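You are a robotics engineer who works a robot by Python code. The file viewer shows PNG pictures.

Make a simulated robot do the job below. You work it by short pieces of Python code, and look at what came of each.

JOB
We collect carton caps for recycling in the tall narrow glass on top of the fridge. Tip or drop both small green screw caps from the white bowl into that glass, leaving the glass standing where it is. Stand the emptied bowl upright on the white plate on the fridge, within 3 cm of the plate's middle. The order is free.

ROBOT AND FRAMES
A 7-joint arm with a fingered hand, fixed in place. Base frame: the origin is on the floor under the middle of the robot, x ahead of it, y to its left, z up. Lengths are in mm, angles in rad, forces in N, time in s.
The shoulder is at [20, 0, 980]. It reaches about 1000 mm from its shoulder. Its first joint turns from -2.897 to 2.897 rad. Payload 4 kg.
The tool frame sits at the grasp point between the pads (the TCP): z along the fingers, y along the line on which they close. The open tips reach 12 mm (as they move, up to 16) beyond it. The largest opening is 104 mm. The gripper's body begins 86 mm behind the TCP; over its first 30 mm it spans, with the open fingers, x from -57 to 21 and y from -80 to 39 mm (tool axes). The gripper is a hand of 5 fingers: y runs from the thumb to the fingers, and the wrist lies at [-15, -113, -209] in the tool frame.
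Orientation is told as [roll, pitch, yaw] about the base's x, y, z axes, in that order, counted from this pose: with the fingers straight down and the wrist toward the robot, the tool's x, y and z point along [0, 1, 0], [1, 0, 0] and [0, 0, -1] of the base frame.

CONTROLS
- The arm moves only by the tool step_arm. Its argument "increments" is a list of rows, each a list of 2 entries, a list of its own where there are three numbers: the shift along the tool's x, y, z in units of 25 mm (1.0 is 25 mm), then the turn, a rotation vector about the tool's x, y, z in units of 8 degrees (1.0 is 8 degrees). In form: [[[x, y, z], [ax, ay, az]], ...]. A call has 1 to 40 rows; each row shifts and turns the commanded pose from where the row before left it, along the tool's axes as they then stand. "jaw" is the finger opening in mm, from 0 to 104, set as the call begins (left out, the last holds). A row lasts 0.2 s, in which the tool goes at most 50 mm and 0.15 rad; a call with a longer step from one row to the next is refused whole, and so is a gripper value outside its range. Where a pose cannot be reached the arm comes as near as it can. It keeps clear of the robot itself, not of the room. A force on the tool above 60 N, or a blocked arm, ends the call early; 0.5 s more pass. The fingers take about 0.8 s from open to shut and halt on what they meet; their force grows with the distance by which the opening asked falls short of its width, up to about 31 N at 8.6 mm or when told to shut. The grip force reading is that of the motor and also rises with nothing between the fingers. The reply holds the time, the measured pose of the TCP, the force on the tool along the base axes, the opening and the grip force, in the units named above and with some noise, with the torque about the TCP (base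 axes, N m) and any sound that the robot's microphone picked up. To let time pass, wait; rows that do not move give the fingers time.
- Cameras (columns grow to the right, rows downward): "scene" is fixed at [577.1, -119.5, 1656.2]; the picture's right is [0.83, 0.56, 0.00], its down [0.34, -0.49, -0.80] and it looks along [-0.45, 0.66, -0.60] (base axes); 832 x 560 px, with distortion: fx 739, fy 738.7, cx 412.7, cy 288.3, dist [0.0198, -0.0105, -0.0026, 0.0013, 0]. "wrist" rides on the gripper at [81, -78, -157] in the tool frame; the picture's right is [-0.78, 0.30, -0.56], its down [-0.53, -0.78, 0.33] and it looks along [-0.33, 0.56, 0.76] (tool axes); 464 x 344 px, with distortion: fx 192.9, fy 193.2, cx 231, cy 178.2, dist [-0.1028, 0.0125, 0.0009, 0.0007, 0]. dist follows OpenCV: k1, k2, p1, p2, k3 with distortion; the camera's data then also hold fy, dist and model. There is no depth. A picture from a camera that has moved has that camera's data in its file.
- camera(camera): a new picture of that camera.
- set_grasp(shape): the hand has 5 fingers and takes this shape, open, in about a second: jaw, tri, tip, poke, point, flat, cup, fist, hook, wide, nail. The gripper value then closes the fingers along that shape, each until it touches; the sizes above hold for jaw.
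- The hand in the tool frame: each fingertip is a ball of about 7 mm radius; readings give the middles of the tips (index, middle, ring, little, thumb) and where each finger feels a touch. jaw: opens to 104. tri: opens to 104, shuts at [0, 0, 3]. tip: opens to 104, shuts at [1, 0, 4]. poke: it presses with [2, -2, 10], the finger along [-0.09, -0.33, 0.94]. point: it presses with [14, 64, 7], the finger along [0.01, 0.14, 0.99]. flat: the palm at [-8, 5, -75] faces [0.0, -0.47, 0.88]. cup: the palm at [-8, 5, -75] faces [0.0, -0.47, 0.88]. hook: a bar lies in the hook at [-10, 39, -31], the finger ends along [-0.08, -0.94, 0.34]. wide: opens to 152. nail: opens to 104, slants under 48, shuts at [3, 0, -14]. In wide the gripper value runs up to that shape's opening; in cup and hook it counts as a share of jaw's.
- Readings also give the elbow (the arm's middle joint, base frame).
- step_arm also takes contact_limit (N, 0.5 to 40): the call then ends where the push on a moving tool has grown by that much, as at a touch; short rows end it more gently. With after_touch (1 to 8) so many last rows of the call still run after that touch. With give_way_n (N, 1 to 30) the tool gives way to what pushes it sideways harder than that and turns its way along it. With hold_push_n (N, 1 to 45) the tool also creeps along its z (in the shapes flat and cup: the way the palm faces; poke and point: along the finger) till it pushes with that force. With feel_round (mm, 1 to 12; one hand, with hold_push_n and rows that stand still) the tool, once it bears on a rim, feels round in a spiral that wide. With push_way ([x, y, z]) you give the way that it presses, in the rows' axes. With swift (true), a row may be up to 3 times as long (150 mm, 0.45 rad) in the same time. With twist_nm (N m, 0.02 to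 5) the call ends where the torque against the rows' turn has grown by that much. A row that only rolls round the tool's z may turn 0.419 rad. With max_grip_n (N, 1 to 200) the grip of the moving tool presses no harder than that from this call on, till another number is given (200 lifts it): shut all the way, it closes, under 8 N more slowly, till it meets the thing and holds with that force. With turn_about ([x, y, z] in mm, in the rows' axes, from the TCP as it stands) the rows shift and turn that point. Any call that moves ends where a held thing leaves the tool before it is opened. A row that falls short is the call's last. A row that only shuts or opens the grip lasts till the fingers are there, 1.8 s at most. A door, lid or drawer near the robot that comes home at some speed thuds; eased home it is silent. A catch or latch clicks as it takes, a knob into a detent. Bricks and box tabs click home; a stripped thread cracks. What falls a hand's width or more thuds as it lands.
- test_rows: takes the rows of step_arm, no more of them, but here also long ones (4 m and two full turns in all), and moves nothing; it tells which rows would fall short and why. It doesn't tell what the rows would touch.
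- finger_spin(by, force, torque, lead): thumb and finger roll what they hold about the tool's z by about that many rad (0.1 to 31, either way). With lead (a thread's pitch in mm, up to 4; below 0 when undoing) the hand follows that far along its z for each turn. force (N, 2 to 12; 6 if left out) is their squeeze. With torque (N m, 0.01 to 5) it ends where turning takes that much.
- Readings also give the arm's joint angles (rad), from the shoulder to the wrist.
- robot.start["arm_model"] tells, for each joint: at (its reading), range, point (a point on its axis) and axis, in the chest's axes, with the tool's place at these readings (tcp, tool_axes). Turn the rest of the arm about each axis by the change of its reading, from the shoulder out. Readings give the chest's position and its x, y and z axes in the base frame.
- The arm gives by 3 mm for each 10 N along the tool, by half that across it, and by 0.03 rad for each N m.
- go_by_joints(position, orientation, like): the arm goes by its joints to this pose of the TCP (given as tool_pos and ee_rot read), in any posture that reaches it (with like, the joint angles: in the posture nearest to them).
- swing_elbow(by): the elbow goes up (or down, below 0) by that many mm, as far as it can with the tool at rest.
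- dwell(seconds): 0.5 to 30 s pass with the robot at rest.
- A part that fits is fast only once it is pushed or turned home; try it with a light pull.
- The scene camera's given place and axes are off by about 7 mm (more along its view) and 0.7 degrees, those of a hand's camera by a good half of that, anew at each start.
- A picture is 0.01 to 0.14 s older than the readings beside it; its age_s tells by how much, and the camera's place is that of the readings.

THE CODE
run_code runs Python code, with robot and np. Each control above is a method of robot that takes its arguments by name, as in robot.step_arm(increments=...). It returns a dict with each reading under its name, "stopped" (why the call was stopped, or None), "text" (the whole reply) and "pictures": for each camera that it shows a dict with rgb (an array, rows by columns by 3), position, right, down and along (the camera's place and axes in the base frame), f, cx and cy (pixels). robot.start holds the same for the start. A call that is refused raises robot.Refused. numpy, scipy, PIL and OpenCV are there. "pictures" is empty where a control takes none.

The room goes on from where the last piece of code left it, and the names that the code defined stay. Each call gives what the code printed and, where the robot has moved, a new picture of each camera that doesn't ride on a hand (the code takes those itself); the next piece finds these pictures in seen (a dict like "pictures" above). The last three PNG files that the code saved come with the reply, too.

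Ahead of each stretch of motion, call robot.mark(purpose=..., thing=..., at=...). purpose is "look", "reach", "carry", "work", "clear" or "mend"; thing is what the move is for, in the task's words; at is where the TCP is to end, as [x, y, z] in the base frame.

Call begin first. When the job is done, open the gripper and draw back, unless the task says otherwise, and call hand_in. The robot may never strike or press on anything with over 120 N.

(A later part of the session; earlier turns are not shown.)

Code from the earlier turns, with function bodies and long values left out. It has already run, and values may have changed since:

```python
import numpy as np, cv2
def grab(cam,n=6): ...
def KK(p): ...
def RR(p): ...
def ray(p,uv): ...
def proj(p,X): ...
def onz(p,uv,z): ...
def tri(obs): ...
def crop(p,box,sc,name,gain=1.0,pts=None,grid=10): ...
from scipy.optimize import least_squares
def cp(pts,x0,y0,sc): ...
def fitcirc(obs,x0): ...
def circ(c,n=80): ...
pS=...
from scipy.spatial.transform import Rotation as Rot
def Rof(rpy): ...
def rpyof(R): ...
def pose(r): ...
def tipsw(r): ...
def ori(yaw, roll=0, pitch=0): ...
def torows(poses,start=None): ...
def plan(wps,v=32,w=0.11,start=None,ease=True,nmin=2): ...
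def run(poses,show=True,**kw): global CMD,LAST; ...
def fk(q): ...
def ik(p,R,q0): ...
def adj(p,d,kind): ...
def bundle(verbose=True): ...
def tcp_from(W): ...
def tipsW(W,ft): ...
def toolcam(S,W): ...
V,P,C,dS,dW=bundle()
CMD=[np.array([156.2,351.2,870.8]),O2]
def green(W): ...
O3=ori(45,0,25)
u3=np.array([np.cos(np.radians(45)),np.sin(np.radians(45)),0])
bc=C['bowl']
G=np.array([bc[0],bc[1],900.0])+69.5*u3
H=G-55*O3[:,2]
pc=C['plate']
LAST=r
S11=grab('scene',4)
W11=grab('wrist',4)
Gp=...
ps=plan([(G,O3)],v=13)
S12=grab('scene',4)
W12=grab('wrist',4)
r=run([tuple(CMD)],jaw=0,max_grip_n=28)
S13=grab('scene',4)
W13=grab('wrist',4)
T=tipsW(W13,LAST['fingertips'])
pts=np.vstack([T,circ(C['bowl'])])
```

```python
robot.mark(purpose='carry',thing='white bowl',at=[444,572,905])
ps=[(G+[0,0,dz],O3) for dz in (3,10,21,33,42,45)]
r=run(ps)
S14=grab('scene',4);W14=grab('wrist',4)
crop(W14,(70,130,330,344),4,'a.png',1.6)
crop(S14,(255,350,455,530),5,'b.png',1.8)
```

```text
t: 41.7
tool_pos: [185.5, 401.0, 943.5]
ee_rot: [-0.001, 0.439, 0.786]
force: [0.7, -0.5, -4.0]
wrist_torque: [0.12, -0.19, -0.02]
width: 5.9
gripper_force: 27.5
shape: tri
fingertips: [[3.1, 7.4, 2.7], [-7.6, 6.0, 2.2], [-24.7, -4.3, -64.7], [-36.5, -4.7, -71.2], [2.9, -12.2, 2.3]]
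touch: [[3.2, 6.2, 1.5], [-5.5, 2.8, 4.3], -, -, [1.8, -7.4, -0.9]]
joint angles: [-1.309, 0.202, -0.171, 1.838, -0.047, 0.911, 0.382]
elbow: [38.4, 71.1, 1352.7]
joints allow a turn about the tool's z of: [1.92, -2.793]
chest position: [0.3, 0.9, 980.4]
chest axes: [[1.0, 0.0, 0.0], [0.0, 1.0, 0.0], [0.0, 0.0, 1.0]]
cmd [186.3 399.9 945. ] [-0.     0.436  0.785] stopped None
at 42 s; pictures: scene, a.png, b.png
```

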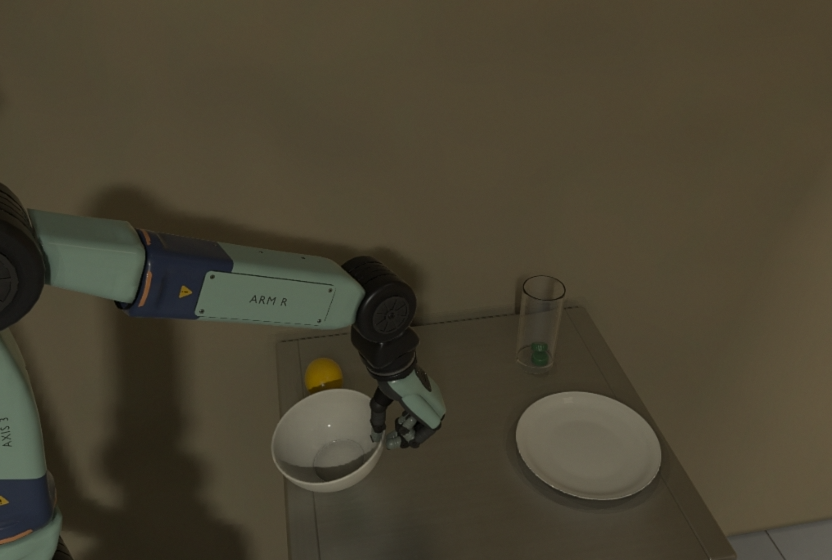

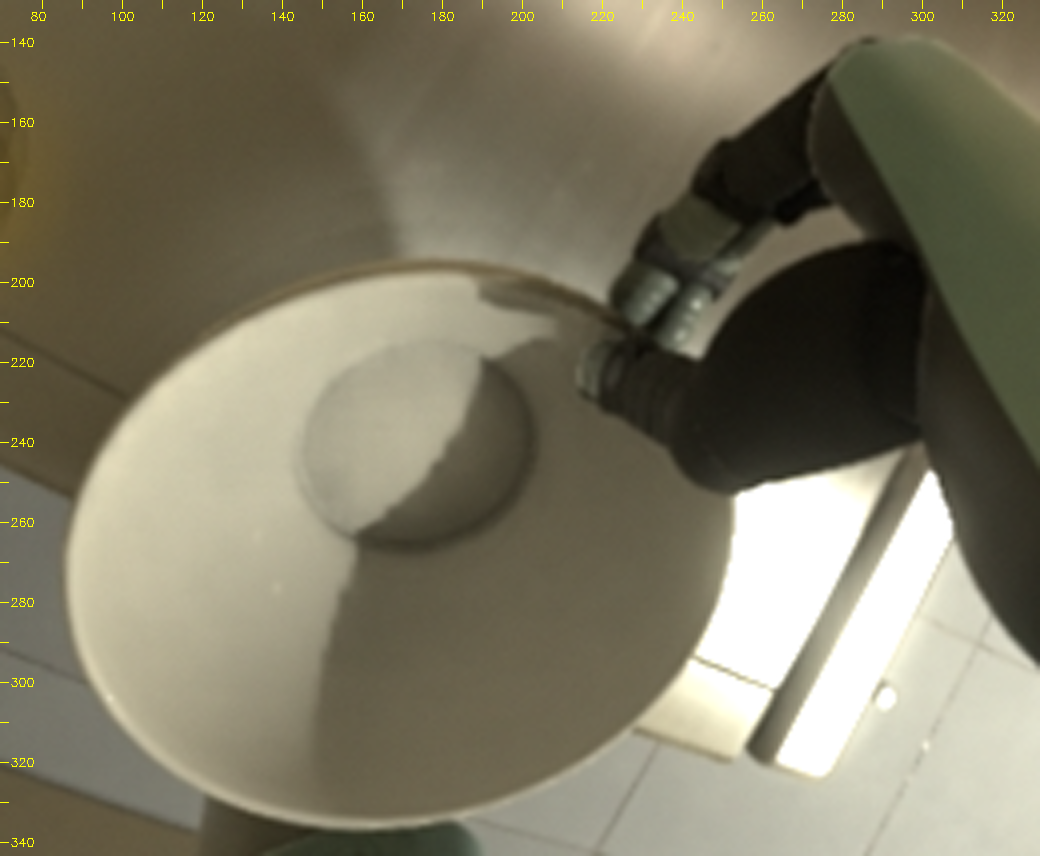

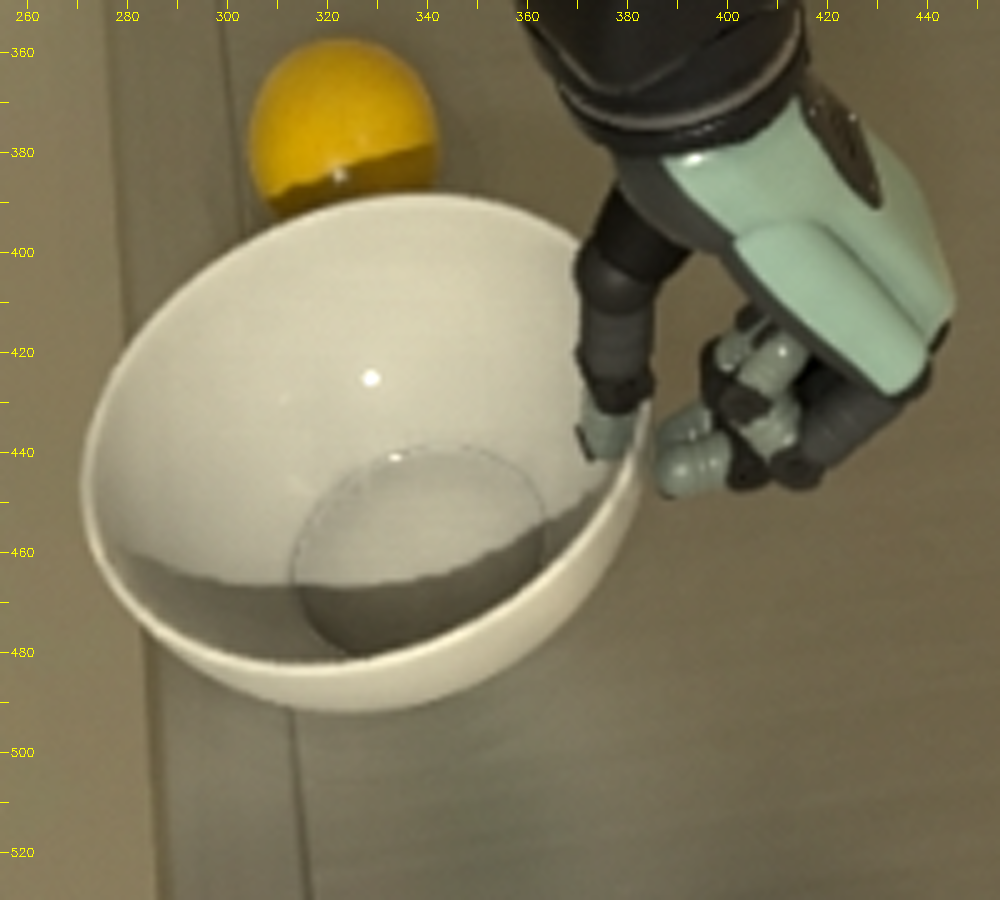

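```python
def circ3(c,n,r,N=200):
    n=n/np.linalg.norm(n); a=np.cross(n,[1,0,0]);a/=np.linalg.norm(a);b=np.cross(n,a); t=np.linspace(0,2*np.pi,N)
    return c+r*(np.outer(np.cos(t),a)+np.outer(np.sin(t),b))
def fitbowl(obs,x0,R=73.8):
    def f(x):
        n=np.array([x[3],x[4],1.]);n/=np.linalg.norm(n); r=[]
        for p,uv,dz,rad in obs:
            d=np.atleast_2d(ray(p,uv)); c=x[:3]+dz*n; t=((c-p['position'])@n)/(d@n); Q=p['position']+d*t[:,None]
            r+=list(np.linalg.norm(Q-c,axis=1)-rad)
        return r
    o=least_squares(f,x0,loss='soft_l1'); n=np.array([o.x[3],o.x[4],1.]);n/=np.linalg.norm(n)
    return o.x[:3],n,np.std(o.fun)
s_=cp([(420,196),(300,214),(180,285),(105,380),(85,490),(115,585),(200,648),(310,665),(440,640),(550,565),(620,470),(540,222)],255,350,5)
w_=cp([(430,268),(320,285),(200,345),(110,440),(70,570),(100,700),(200,790),(360,825),(520,790),(650,710),(720,590),(540,285)],70,130,4)
wf=cp([(296,440),(310,500),(360,543),(420,551),(490,520),(535,440),(510,375),(410,340),(335,365)],70,130,4)
Sa,Wa=adj(S14,dS,'s'),adj(W14,dW,'w')
c,n,e=fitbowl([(Sa,s_,0,73.8),(Wa,w_,0,73.8),(Wa,wf,-60,33)],[130,350,950,0,0]); print(c,n,np.degrees(np.arccos(n[2])),e)
a,b=tcp_from(W14); cT=b.T@(c-a); nT=b.T@n; print('in tool',cT,nT,'foot',c-68*n)
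pts=np.vstack([circ3(c,n,73.8,60),circ3(c-60*n,n,33,40)])
crop(W14,(70,130,330,344),4,'a.png',1.6,pts=proj(Wa,pts))
crop(S14,(255,350,455,530),5,'b.png',1.8,pts=proj(Sa,pts))
# the plate's flat middle
pin=cp([(420,803),(320,830),(272,890),(300,990),(400,1070),(510,1096),(610,1060),(645,980),(600,880),(510,820)],495,260,5)
for z in (852,855,858,861):
    Q=onz(V['S'],pin,z); o=least_squares(lambda x:np.hypot(Q[:,0]-x[0],Q[:,1]-x[1])-x[2],[380,600,50]); print(z,o.x.round(1))
print(C['plate'])
```

```text
[122.34155775 357.82540656 948.38283807] [-0.09606267 -0.16514054  0.98158065] 11.01396563764506 1.1042841135584784
in tool [ 15.86145063 -68.97924789  25.96023803] [-0.04884861 -0.58743728 -0.80779407] foot [128.87381963 369.05496356 881.63535419]
852 [383.5 607.9  52.8]
855 [384.2 605.2  52.6]
858 [384.9 602.5  52.4]
861 [385.6 599.7  52.2]
[383.62243878 606.46482174 868.07784558 100.2277714 ]
at 42 s; pictures: a.png, b.png
```

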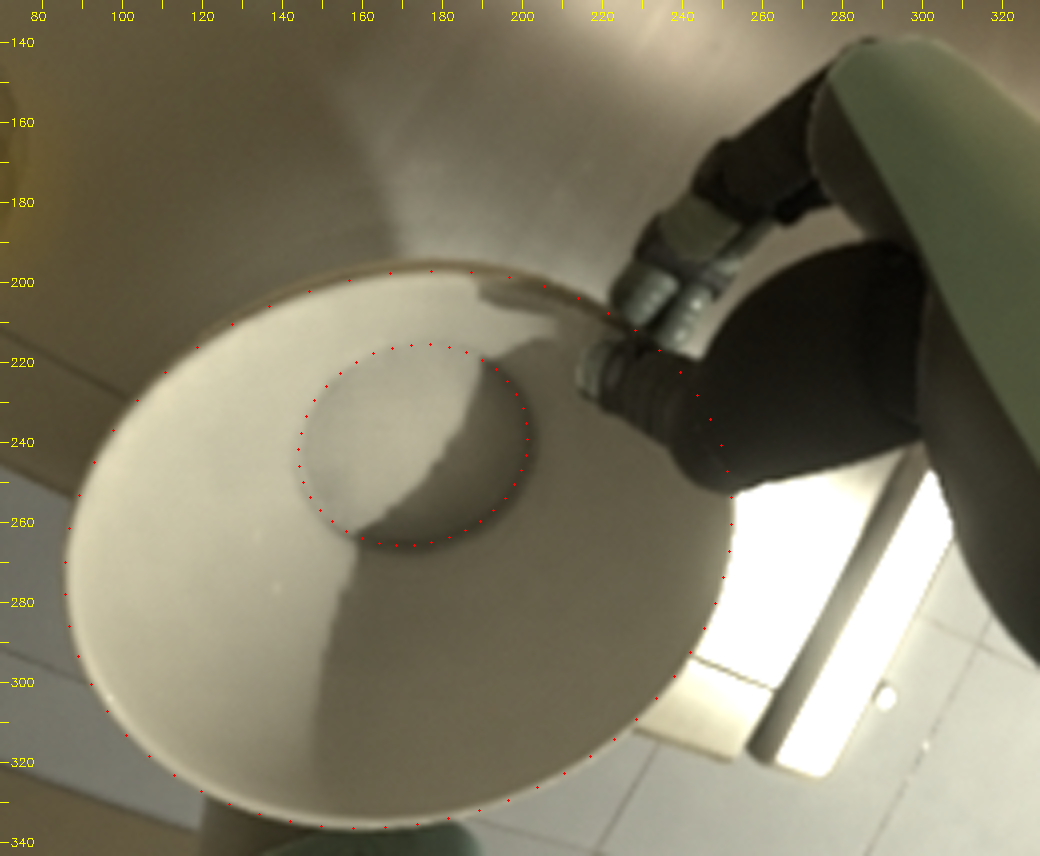

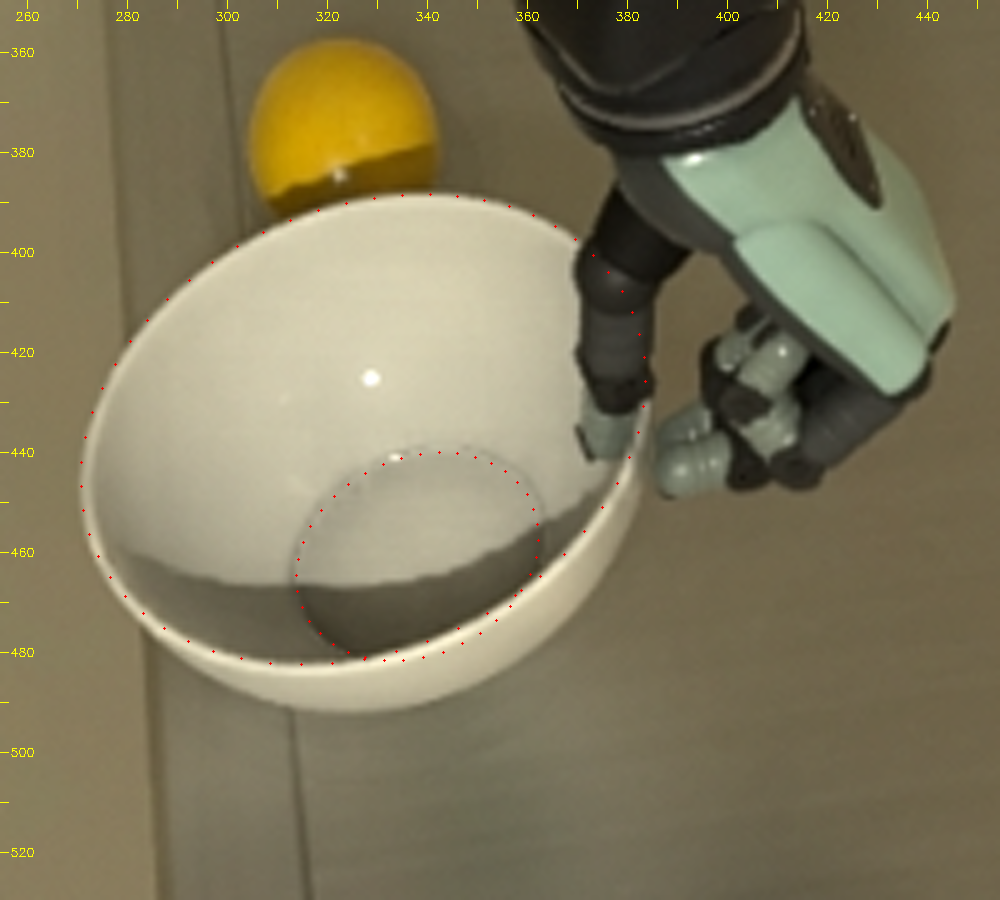

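```python
ax=np.cross(n,[0,0,1.]); lev=ax/np.linalg.norm(ax)*np.arccos(n[2])
Rl=Rot.from_rotvec(lev).as_matrix()@CMD[1]
def Rz(d): return Rot.from_euler('z',d,degrees=True).as_matrix()
O4=Rz(-82)@Rl
c0=CMD[0]+CMD[1]@cT
tgt=np.array([384,606,945.])
bp=plan([(c0*0.8+tgt*0.2+[0,0,18],Rz(-16)@Rot.from_rotvec(lev*0.5).as_matrix()@CMD[1]),(c0*0.25+tgt*0.75+[0,0,20],Rz(-64)@Rl),(tgt,O4)],start=[c0,CMD[1]],v=24,w=0.09)
ps=[(p_-R_@cT,R_) for p_,R_ in bp]
print(len(ps),np.array([np.r_[p_,q_] for (p_,_),(q_,_) in zip(bp,ps)]).round())
fin=ps[-1][0]-[0,0,24]
t=robot.test_rows(increments=torows(ps+[(fin,O4),(fin-60*O4[:,2],O4)]))['text']; print(t)
if t.startswith('every'):
    robot.mark(purpose='carry',thing='white bowl',at=list(map(float,fin.round(1))))
    r=run(ps)
    S15=grab('scene',4);W15=grab('wrist',4)
    a,b=tcp_from(W15); c=a+b@cT;n=b@nT; print(c,n)
    pts=np.vstack([circ3(c,n,73.8,60),circ3(c-60*n,n,33,40),circ(C['plate'])])
    crop(W15,(60,110,330,344),4,'a.png',1.6,pts=proj(adj(W15,dW,'w'),pts))
    crop(S15,(490,320,700,520),5,'b.png',1.8,pts=proj(adj(S15,dS,'s'),pts))
```

```text
19 [[128. 364. 953. 192. 403. 946.]
 [139. 374. 957. 205. 409. 949.]
 [154. 388. 963. 222. 418. 953.]
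 [169. 403. 967. 240. 426. 956.]
 [185. 417. 967. 257. 435. 955.]
 [200. 432. 967. 273. 442. 954.]
 [214. 445. 967. 288. 450. 953.]
 [229. 459. 967. 302. 457. 952.]
 [243. 472. 967. 316. 464. 951.]
 [257. 486. 967. 329. 471. 950.]
 [272. 500. 967. 342. 479. 950.]
 [287. 514. 967. 355. 487. 949.]
 [302. 528. 967. 367. 496. 949.]
 [318. 544. 966. 380. 505. 948.]
 [335. 560. 964. 394. 516. 946.]
 [352. 575. 959. 406. 527. 940.]
 [368. 591. 952. 419. 538. 934.]
 [379. 601. 947. 427. 546. 929.]
 [384. 606. 945. 431. 550. 927.]]
every row is in reach
fingertips at the last pose, as now bent (base frame): [[466.0, 530.0, 944.0], [458.0, 522.0, 946.0], [474.0, 493.0, 1008.0], [470.0, 482.0, 1013.0], [453.0, 540.0, 955.0]]
t: 46.2
tool_pos: [431.9, 549.5, 927.4]
ee_rot: [-0.062, 0.62, -0.675]
force: [0.9, 0.5, -3.8]
wrist_torque: [-0.16, -0.11, -0.01]
width: 4.4
gripper_force: 28.1
shape: tri
fingertips: [[11.4, 5.2, 2.1], [-10.0, 8.1, 4.3], [-24.7, -4.3, -64.7], [-36.5, -4.7, -71.2], [-1.4, -9.0, 2.3]]
touch: [[11.3, 4.6, -2.6], [-8.0, 6.3, 5.9], -, -, [-1.8, -4.9, 0.4]]
joint angles: [-1.04, 0.963, -0.424, 0.744, 0.316, 1.529, 1.4]
elbow: [177.5, 270.4, 1197.9]
joints allow a turn about the tool's z of: [0.349, -3.316]
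chest position: [0.3, 1.0, 980.4]
chest axes: [[1.0, 0.0, 0.0], [0.0, 1.0, -0.0001], [0.0, 0.0001, 1.0]]
cmd [431.  550.  926.7] [-0.06   0.621 -0.676] stopped None
[384.24274926 605.78030183 945.4741078 ] [-0.00289978  0.00301488  0.99999125]
at 46 s; pictures: scene, a.png, b.png
```

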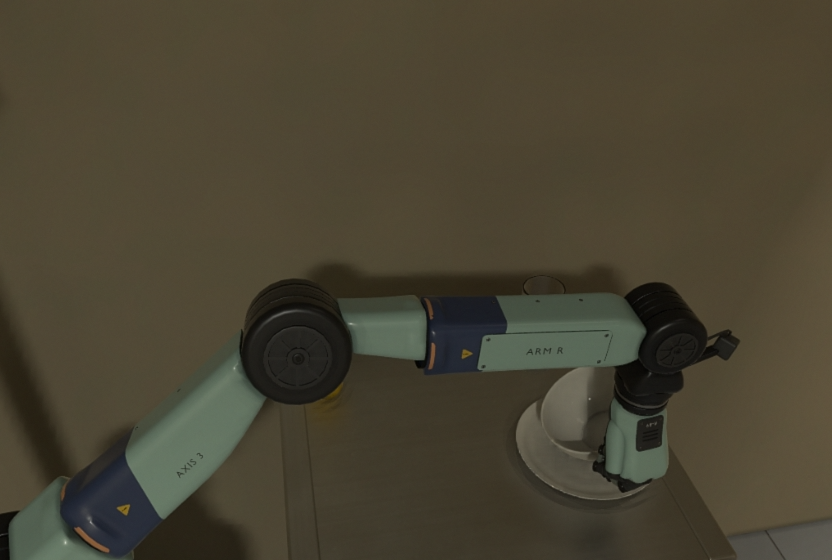

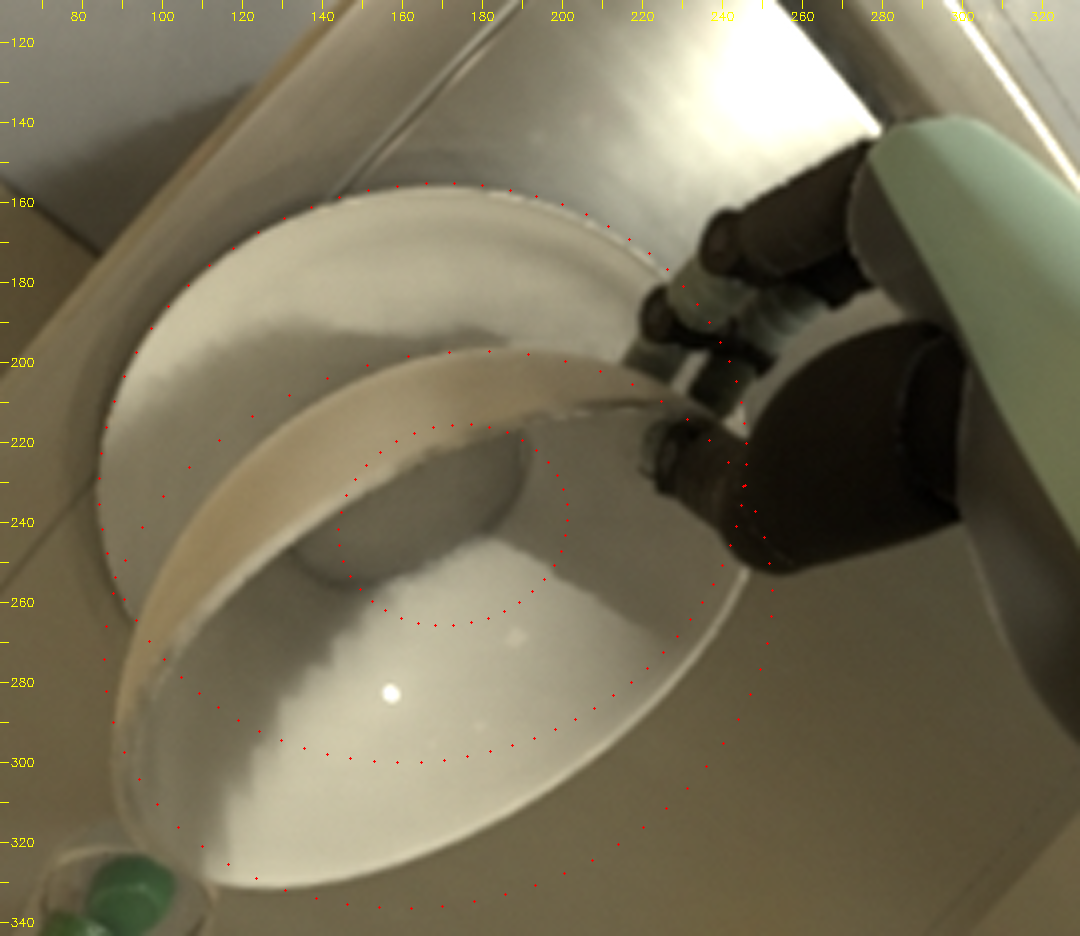

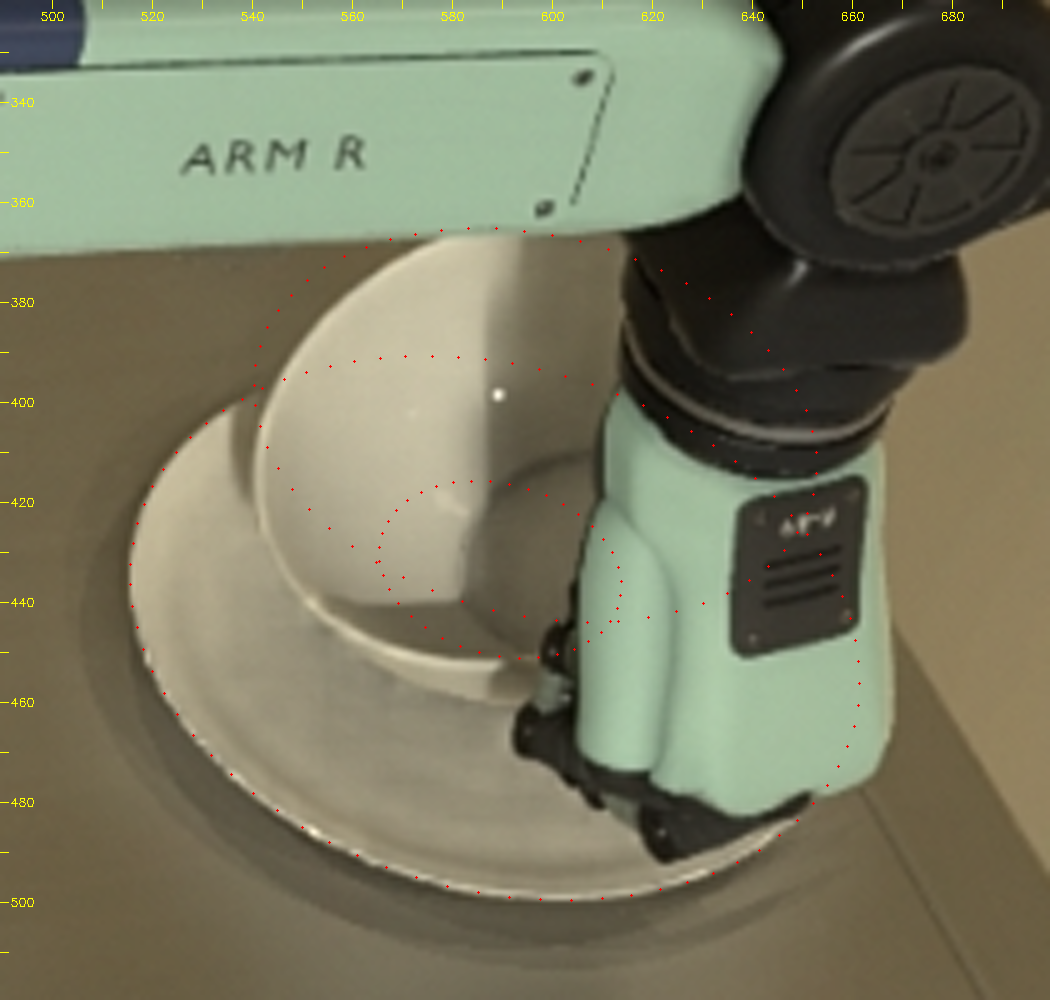

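```python
s_=cp([(440,240),(350,295),(285,375),(258,470),(275,555),(330,620),(420,655),(490,662)],490,320,5)
sf=cp([(580,452),(520,468),(478,510),(463,570),(485,620),(525,645)],490,320,5)
w_=cp([(620,403),(520,413),(420,452),(300,530),(200,620),(143,720),(140,800),(190,868),(280,886),(400,860),(520,802),(630,720),(705,640),(742,580)],60,110,4)
wf=cp([(292,550),(320,580),(360,588),(430,565),(500,510),(528,455)],60,110,4)
Sa,Wa=adj(S15,dS,'s'),adj(W15,dW,'w')
c,n,e=fitbowl([(Sa,s_,0,73.8),(Sa,sf,-60,33),(Wa,w_,0,73.8),(Wa,wf,-60,33)],[380,600,945,-0.2,-0.2]); print(c,n,np.degrees(np.arccos(n[2])),e)
a,b=tcp_from(W15); print('old',cT,nT); cT=b.T@(c-a); nT=b.T@n; print('in tool',cT,nT,'foot',c-68*n)
pts=np.vstack([circ3(c,n,73.8,60),circ3(c-60*n,n,33,40)])
crop(W15,(60,110,330,344),4,'a.png',1.6,pts=proj(Wa,pts))
crop(S15,(490,320,700,520),5,'b.png',1.8,pts=proj(Sa,pts))
prof=[(0,75.5),(-17,71),(-27,67.4),(-37,62.5),(-47,55),(-57,44),(-68,34)]
for dz,rr in prof:
    Q=circ3(c+dz*n,n,rr); i=Q[:,2].argmin(); print(dz,Q[i].round(1),np.hypot(*(Q[i,:2]-pc[:2])).round(1))
```

```text
[383.28274037 598.18498802 947.09059009] [-0.32362126 -0.30750567  0.89482375] 26.514199990322147 1.3225944636823674
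old [ 15.86145063 -68.97924789  25.96023803] [-0.04884861 -0.58743728 -0.80779407]
in tool [  9.13753091 -66.65671625  22.70168402] [-0.48395332 -0.5702217  -0.66380449] foot [405.28898584 619.09537375 886.24257509]
0 [335.  550.9 913.4] 73.8
-17 [343.4 559.  900.2] 62.3
-27 [348.9 564.3 892.8] 54.6
-37 [355.3 570.4 886.1] 45.8
-47 [363.3 578.2 880.5] 34.8
-57 [373.6 588.2 876.4] 20.9
-68 [383.5 597.8 871.1] 8.7
at 46 s; pictures: a.png, b.png
```

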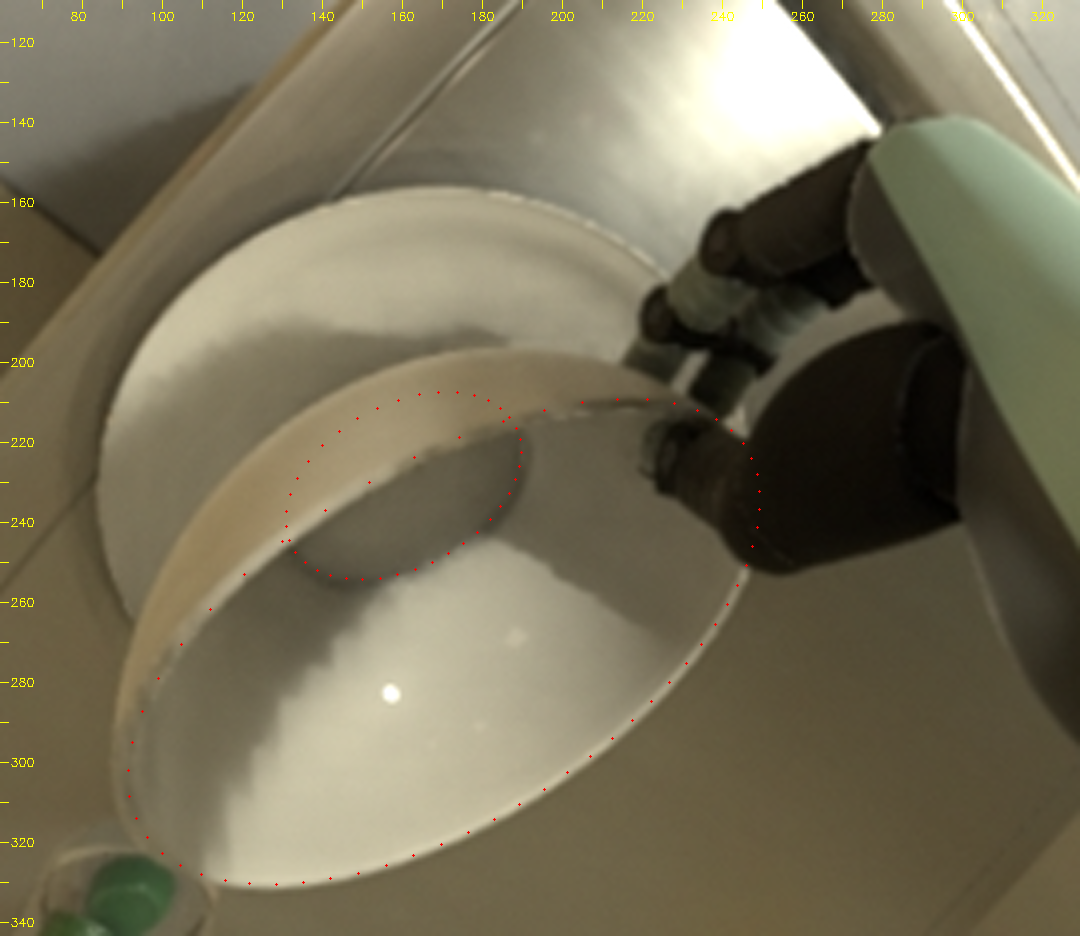

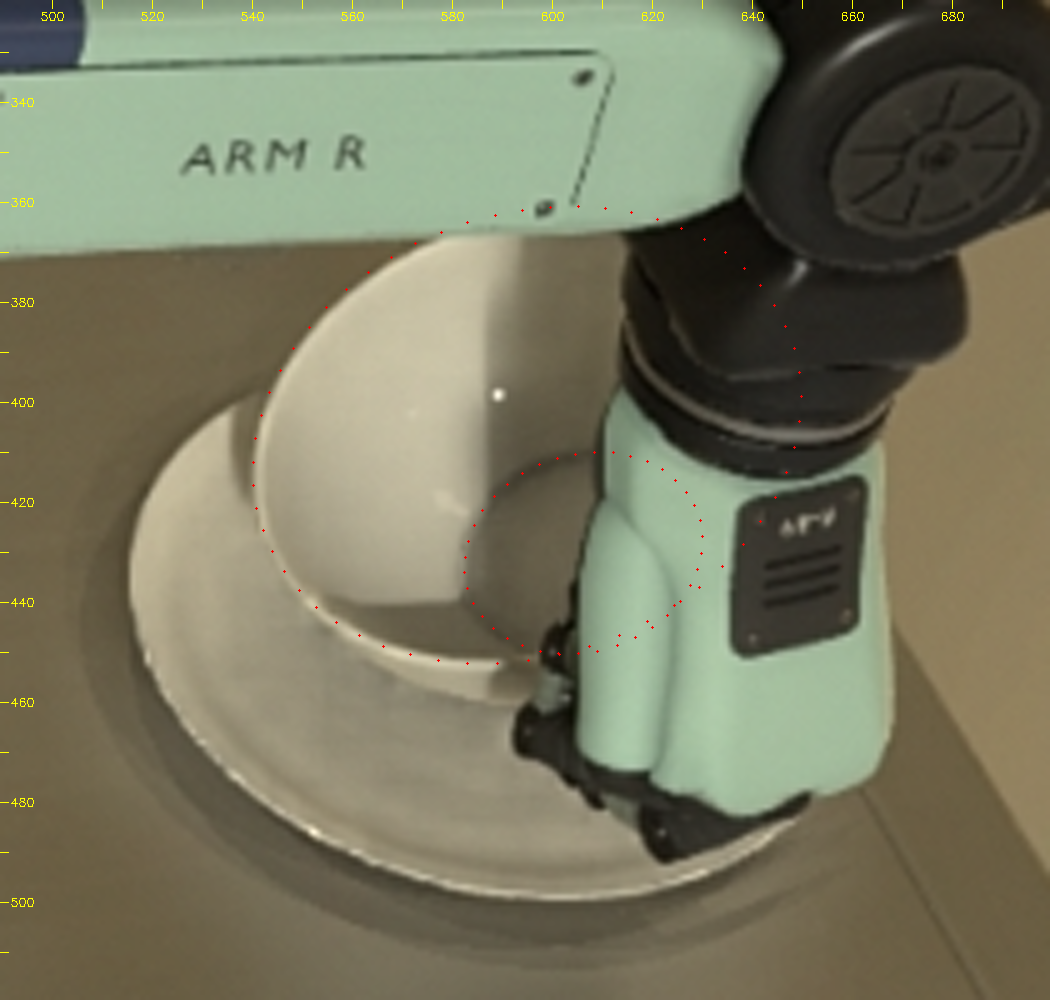

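```python
ax=np.cross(n,[0,0,1.]); lev=ax/np.linalg.norm(ax)*np.arccos(n[2])
for fr in (1.0,0.8):
  for yw in (0,-10,-20,-30,-40):
    O=Rz(yw)@Rot.from_rotvec(lev*fr).as_matrix()@CMD[1]; nn=O@nT
    foot=np.array([384,606,864.]); p_=foot+68*nn-O@cT
    w_=p_+O@np.array([-15,-113,-209.]); w2=w_-50*O[:,2]
    t=robot.test_rows(increments=torows([(p_,O),(p_-[0,0,9],O),(p_-50*O[:,2],O)]))['text'].split('\n')[0]
    print(fr,yw,p_.round(),round(np.linalg.norm(w_-[20,0,980])),round(np.linalg.norm(w2-[20,0,980])),t[:110])
```

```text
1.0 0 [425. 551. 914.] 799 826 would fall short: row 1, 2, 3 (row 1: joint 6 at its end (1 is at the shoulder); short by 7.0 mm and 0.227 rad
1.0 -10 [415. 545. 914.] 779 802 would fall short: row 1, 2, 3 (row 1: joint 6 at its end (1 is at the shoulder); short by 8.0 mm and 0.192 rad
1.0 -20 [404. 541. 914.] 757 775 would fall short: row 1, 2, 3 (row 1: joint 6 at its end (1 is at the shoulder); short by 4.0 mm and 0.105 rad
1.0 -30 [392. 538. 914.] 734 746 would fall short: row 3 (row 3: joint 6 at its end (1 is at the shoulder); short by 10.0 mm and 0.017 rad; no 
1.0 -40 [380. 538. 914.] 711 717 every row is in reach
0.8 0 [422. 548. 913.] 776 802 would fall short: row 1, 2, 3 (row 1: joint 6 at its end (1 is at the shoulder); short by 5.0 mm and 0.122 rad
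0.8 -10 [411. 542. 913.] 757 778 would fall short: row 1, 3 (row 1: joint 6 at its end (1 is at the shoulder); short by 3.0 mm and 0.052 rad; n
0.8 -20 [400. 539. 913.] 737 753 would fall short: row 3 (row 3: joint 6 at its end (1 is at the shoulder); short by 9.0 mm and 0.017 rad; no c
0.8 -30 [388. 537. 913.] 716 726 every row is in reach
0.8 -40 [376. 537. 913.] 695 700 every row is in reach
at 46 s; pictures: scene
```

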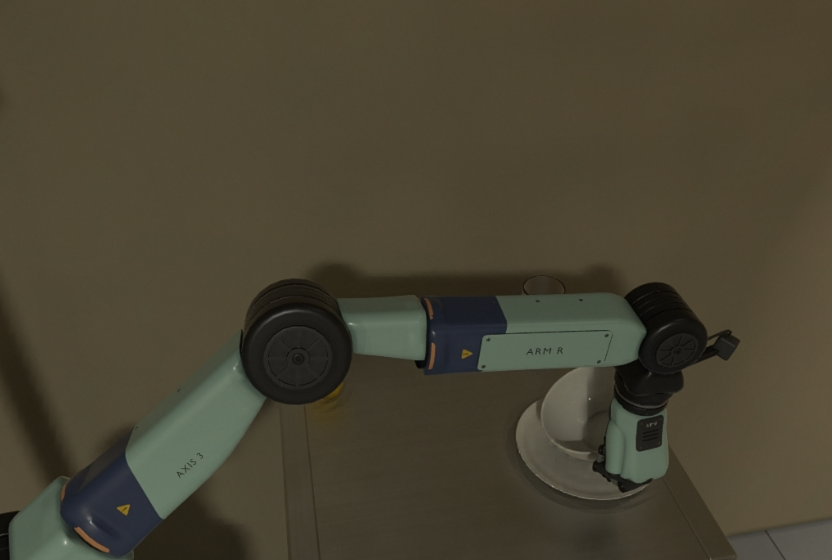

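```python
fT=cT-68*nT
f0=CMD[0]+CMD[1]@fT; f1=np.array([384,606,865.]); Rs0=CMD[1].copy()
N=11; wt=np.ones(N); wt[[0,-1]]=.35; wt[[1,-2]]=.75; us=np.cumsum(wt)/wt.sum()
ps=[]
for u in us:
    O=Rz(-42*u)@Rot.from_rotvec(lev*u).as_matrix()@Rs0
    ps.append((f0*(1-u)+f1*u-O@fT,O))
O5=ps[-1][1]
t=robot.test_rows(increments=torows(ps))['text']; print(t, ps[-1][0])
if t.startswith('every'):
    robot.mark(purpose='carry',thing='white bowl',at=list(map(float,(ps[-1][0]-[0,0,10]).round(1))))
    r=run(ps)
    S16=grab('scene',4);W16=grab('wrist',4)
    a,b=tcp_from(W16); c=a+b@cT;n=b@nT; print(c,n)
    pts=np.vstack([circ3(c,n,73.8,60),circ3(c-60*n,n,33,40),circ(C['plate'])])
    crop(W16,(60,110,330,344),4,'a.png',1.6,pts=proj(adj(W16,dW,'w'),pts))
    crop(S16,(490,320,700,520),5,'b.png',1.8,pts=proj(adj(S16,dS,'s'),pts))
```

```text
every row is in reach
fingertips at the last pose, as now bent (base frame): [[386.0, 537.0, 904.0], [367.0, 531.0, 910.0], [390.0, 501.0, 972.0], [383.0, 496.0, 982.0], [377.0, 546.0, 919.0]] [378.1132414  537.73829645 914.53066072]
t: 48.8
tool_pos: [379.4, 538.7, 914.2]
ee_rot: [-0.63, 0.607, -1.738]
force: [0.9, 0.9, -2.0]
wrist_torque: [0.02, 0.06, 0.01]
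width: 5.9
gripper_force: 27.9
shape: tri
fingertips: [[3.8, 6.1, 1.7], [-8.2, 6.3, 3.3], [-24.7, -4.3, -64.7], [-36.5, -4.7, -71.2], [0.1, -9.7, 1.9]]
touch: [[1.4, 6.4, -1.1], [-4.9, 4.1, 3.1], -, -, [-1.9, -6.2, 1.0]]
joint angles: [-0.979, 1.014, -0.403, 0.752, 0.637, 1.841, 2.084]
elbow: [200.4, 266.4, 1179.2]
joints allow a turn about the tool's z of: [0.349, -5.061]
chest position: [0.3, 0.9, 980.4]
chest axes: [[1.0, 0.0, 0.0], [0.0, 1.0, 0.0], [0.0, 0.0, 1.0]]
cmd [378.1 537.7 914.5] [-0.629  0.606 -1.743] stopped None
[382.69372732 606.10932813 933.46621991] [ 9.15680537e-04 -5.18507177e-04  9.99999446e-01]
at 49 s; pictures: scene, a.png, b.png
```

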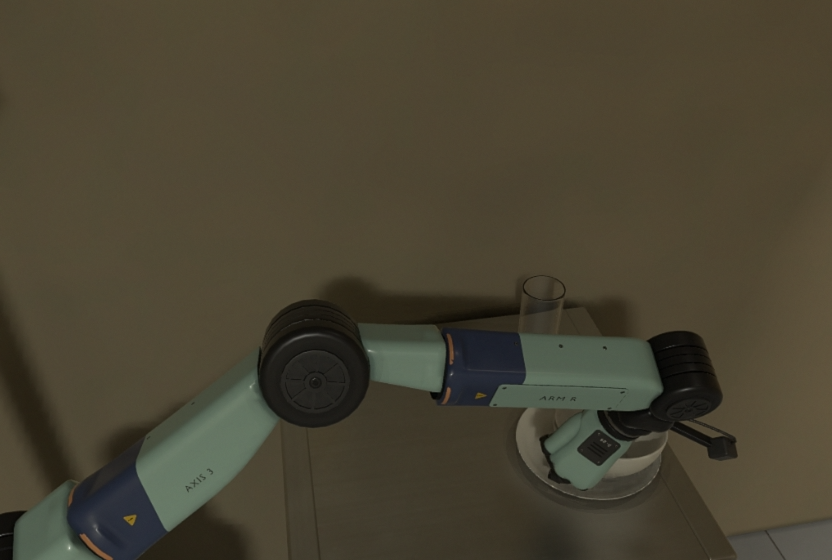

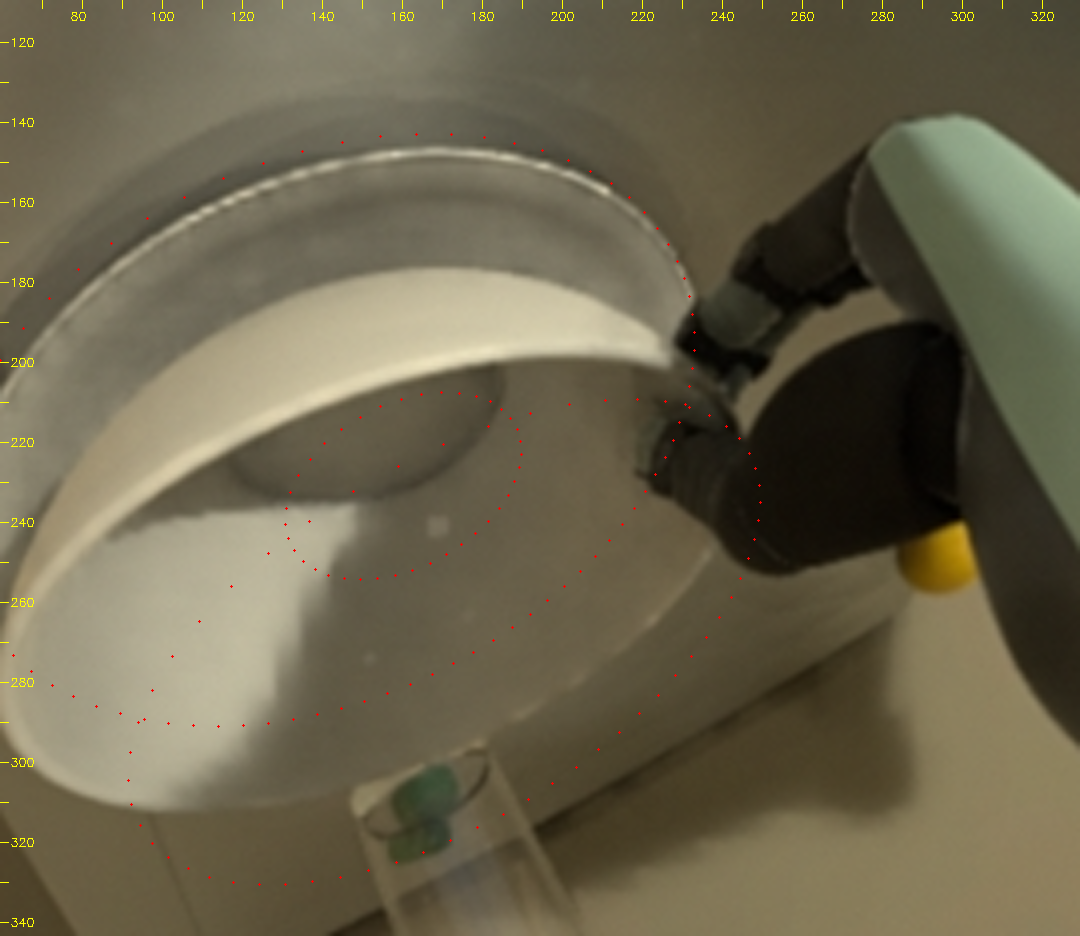

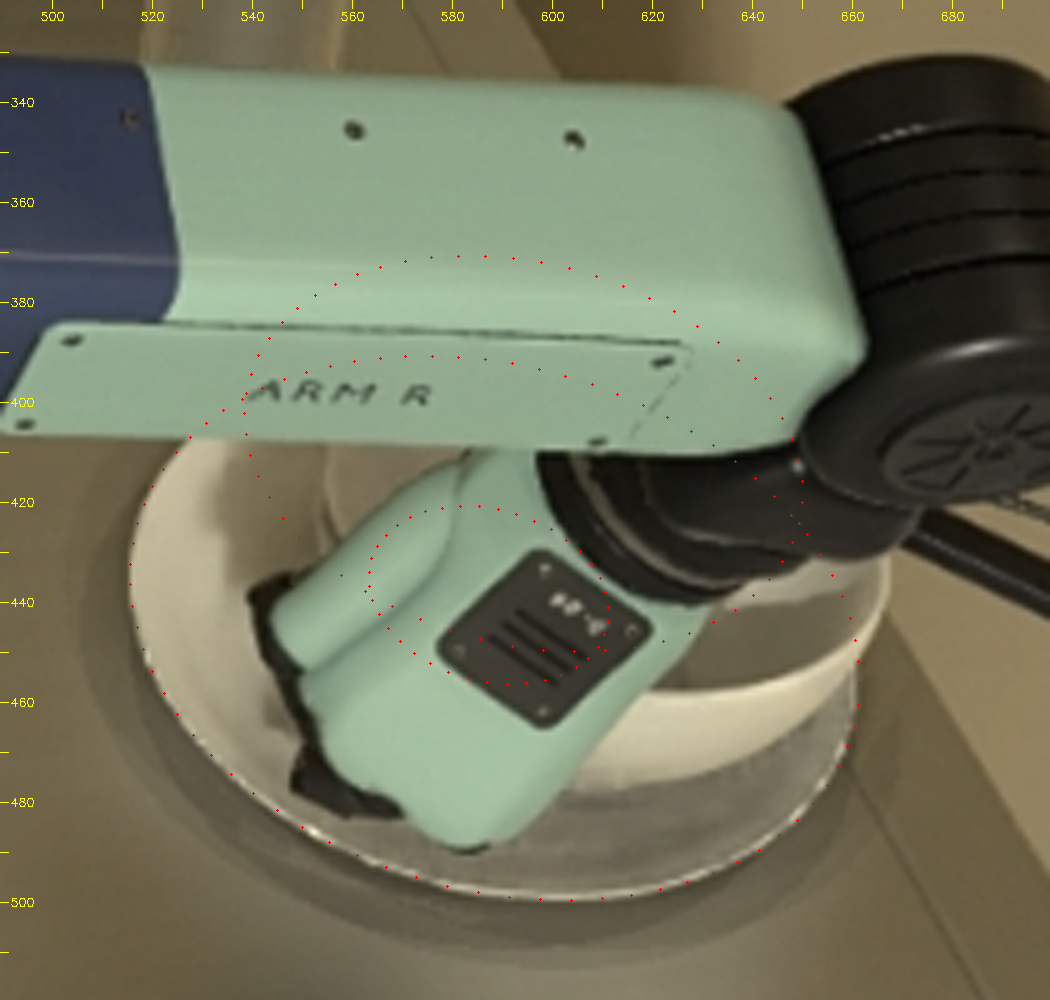

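```python
s_=cp([(327,460),(329,520),(640,697),(720,693),(800,672),(860,632),(886,575)],490,320,5)
w_=cp([(660,358),(560,350),(440,364),(300,412),(160,487),(50,575),(8,680),(25,755),(90,795),(180,810),(300,795),(520,715),(650,622),(708,555)],60,110,4)
wf=cp([(228,462),(260,492),(320,503),(400,493),(470,450),(502,390)],60,110,4)
Sa,Wa=adj(S16,dS,'s'),adj(W16,dW,'w')
c,n,e=fitbowl([(Sa,s_,0,73.8),(Wa,w_,0,73.8),(Wa,wf,-60,33)],[400,600,925,0,0]); print(c,n,np.degrees(np.arccos(n[2])),e)
a,b=tcp_from(W16); cT=b.T@(c-a); nT=b.T@n; print('in tool',cT,nT,'foot',c-68*n)
pts=np.vstack([circ3(c,n,73.8,60),circ3(c-60*n,n,33,40)])
crop(W16,(40,110,310,344),4,'a.png',1.6,pts=proj(Wa,pts))
crop(S16,(490,320,700,520),5,'b.png',1.8,pts=proj(Sa,pts))
for dz,rr in prof:
    Q=circ3(c+dz*n,n,rr); i=Q[:,2].argmin(); print(dz,Q[i].round(1),np.hypot(*(Q[i,:2]-pc[:2])).round(1))
pw=cp([(10,385),(100,283),(200,215),(320,165),(440,150),(560,172),(640,215),(690,290)],60,110,4)
print(fitcirc([(Wa,pw),(V['S'],pS)],[384,606,868,100]))
```

```text
[406.22596299 602.16574601 928.37573051] [-0.04236421  0.13072981  0.99051249] 7.898738503843636 1.9107746127880352
in tool [ 30.91091823 -63.85805743  12.05658412] [-0.49080841 -0.66495849 -0.56297186] foot [409.10672958 593.2761192  861.02088124]
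0 [382.8 673.2 918. ] 66.7
-17 [384.9 666.7 901.8] 60.3
-27 [386.5 662.  892.4] 55.6
-37 [388.4 656.1 883.1] 49.9
-47 [391.2 647.8 874.3] 42.0
-57 [395.  636.1 865.9] 31.7
-68 [398.6 625.3 856.3] 24.0
(array([382.6, 606.5, 869. ,  99.2]), np.float64(1.69))
at 49 s; pictures: a.png, b.png
```

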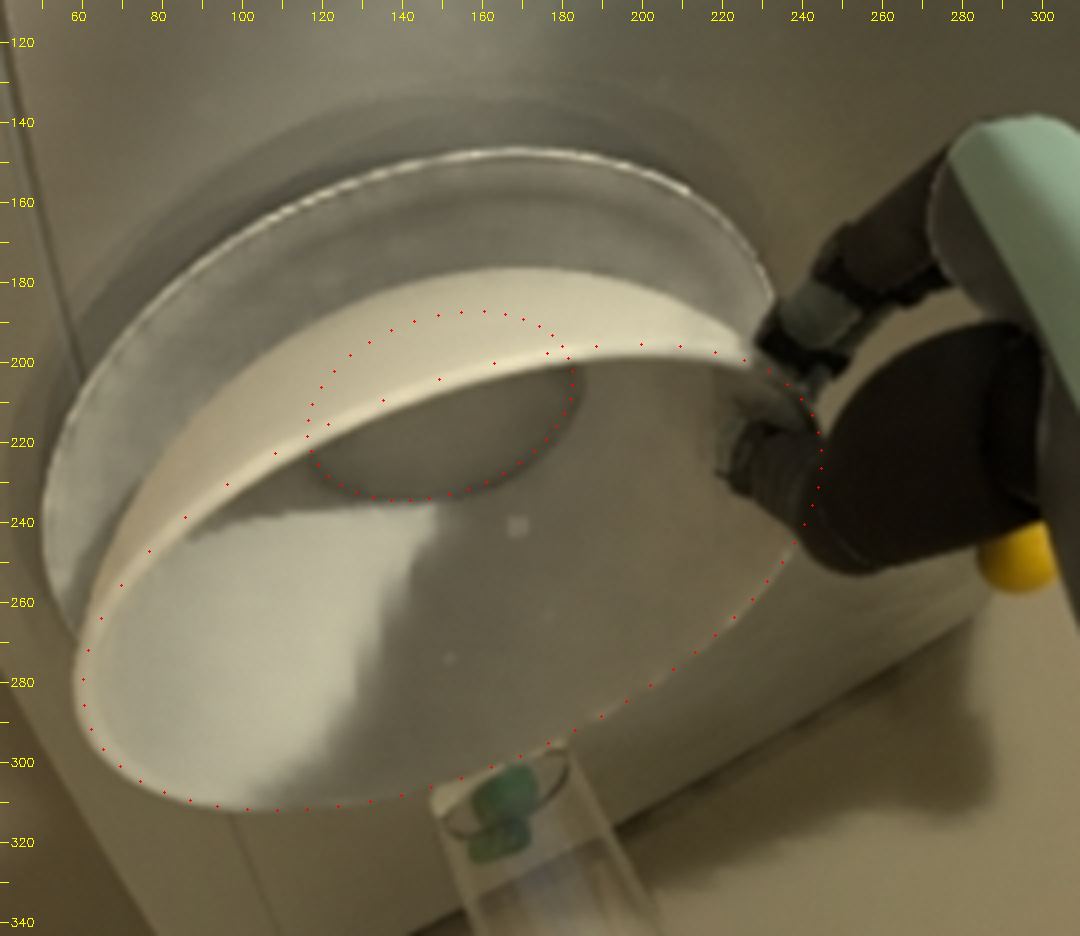

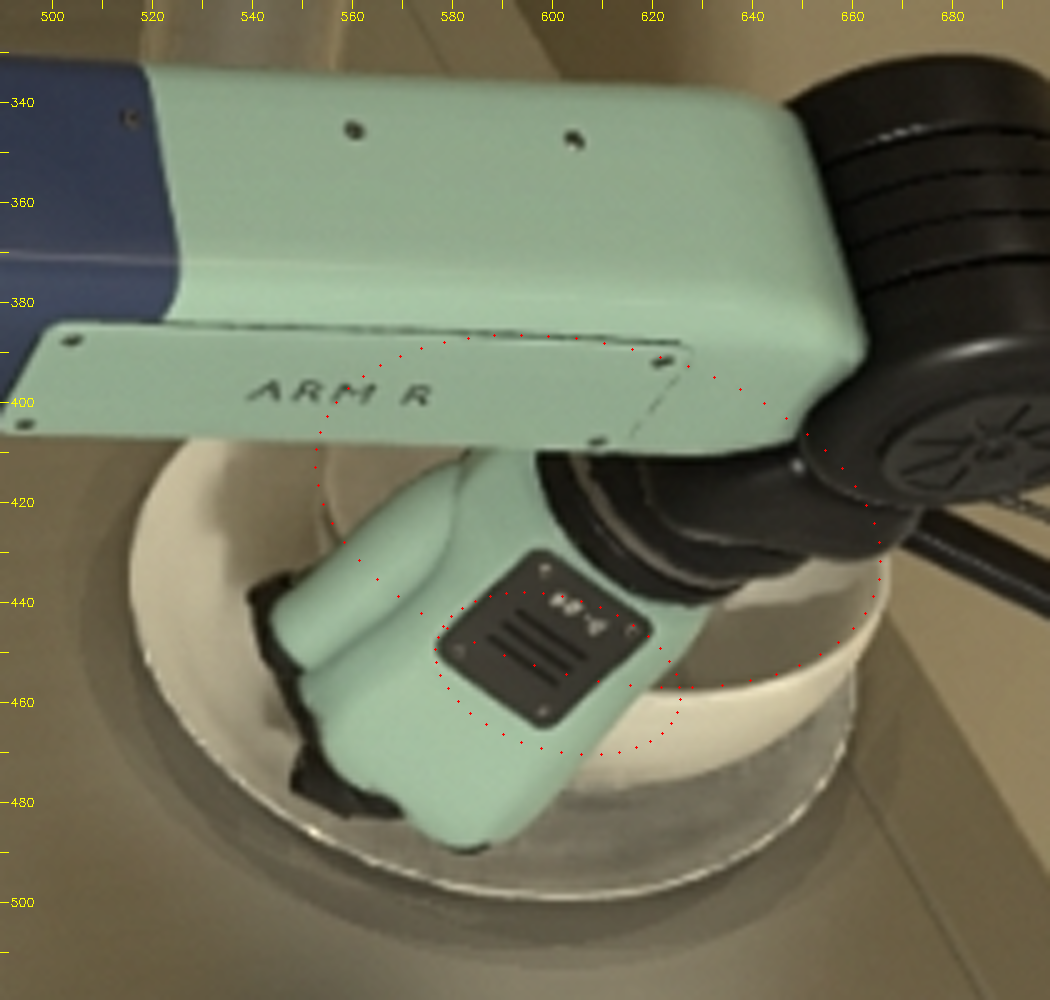

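```python
ax=np.cross(n,[0,0,1.]); lev=ax/np.linalg.norm(ax)*np.arccos(n[2])
fT=cT-68*nT
f0=CMD[0]+CMD[1]@fT; f1=np.array([383.5,606,862.]); Rs0=CMD[1].copy(); print(f0)
ps=[]
for u,v_,z in ((0.03,0.3,863),(0.2,0.7,865),(0.5,1,865.5),(0.8,1,865),(0.96,1,863.5),(1,1,862)):
    O=Rot.from_rotvec(lev*v_).as_matrix()@Rs0; f=f0*(1-u)+f1*u; f[2]=z
    ps.append((f-O@fT,O))
O6=ps[-1][1]
print(np.array([p for p,_ in ps]).round(1))
t=robot.test_rows(increments=torows(ps+[(ps[-1][0]-[0,0,9],O6),(ps[-1][0]-50*O6[:,2],O6)]))['text']; print(t)
if t.startswith('every'):
    robot.mark(purpose='carry',thing='white bowl',at=list(map(float,(ps[-1][0]-[0,0,7]).round(1))))
    r=run(ps)
    S17=grab('scene',4);W17=grab('wrist',4)
    a,b=tcp_from(W17); c=a+b@cT;n=b@nT; print(c,n)
    pts=np.vstack([circ3(c,n,73.8,60),circ3(c-60*n,n,33,40),circ(C['plate'])])
    crop(W17,(40,110,310,344),4,'a.png',1.6,pts=proj(adj(W17,dW,'w'),pts))
    crop(S17,(490,320,700,520),5,'b.png',1.8,pts=proj(adj(S17,dS,'s'),pts))
```

```text
[410.45871258 593.07374052 860.62427003]
[[378.  536.  915.1]
 [374.3 535.6 914.5]
 [366.8 537.5 913. ]
 [358.7 541.4 912.5]
 [354.4 543.5 911. ]
 [353.3 544.  909.5]]
every row is in reach
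fingertips at the last pose, as now bent (base frame): [[380.0, 510.0, 931.0], [370.0, 507.0, 935.0], [394.0, 468.0, 990.0], [387.0, 461.0, 999.0], [380.0, 521.0, 943.0]]
t: 50.3
tool_pos: [352.6, 544.5, 907.6]
ee_rot: [-0.716, 0.72, -1.8]
force: [-0.1, -0.1, -3.3]
wrist_torque: [-0.22, 0.12, -0.04]
width: 2.9
gripper_force: 28.0
shape: tri
fingertips: [[11.0, 7.2, 2.6], [-7.1, 1.8, 1.3], [-24.7, -4.3, -64.7], [-36.5, -4.7, -71.2], [4.7, -9.1, 1.8]]
touch: [[12.2, 3.6, 2.0], [-3.1, 1.4, 6.8], -, -, [2.8, -3.7, 0.6]]
joint angles: [-0.993, 0.934, -0.361, 0.935, 0.696, 1.705, 2.005]
elbow: [188.6, 254.9, 1206.0]
joints allow a turn about the tool's z of: [0.873, -1.745]
chest position: [0.3, 0.9, 980.4]
chest axes: [[1.0, 0.0, 0.0], [0.0, 1.0, -0.0001], [0.0, 0.0001, 1.0]]
cmd [353.3 544.  909.5] [-0.714  0.726 -1.796] stopped None
[382.94902169 605.73463536 928.96540166] [0.00237189 0.00769849 0.99996755]
at 50 s; pictures: scene, a.png, b.png
```

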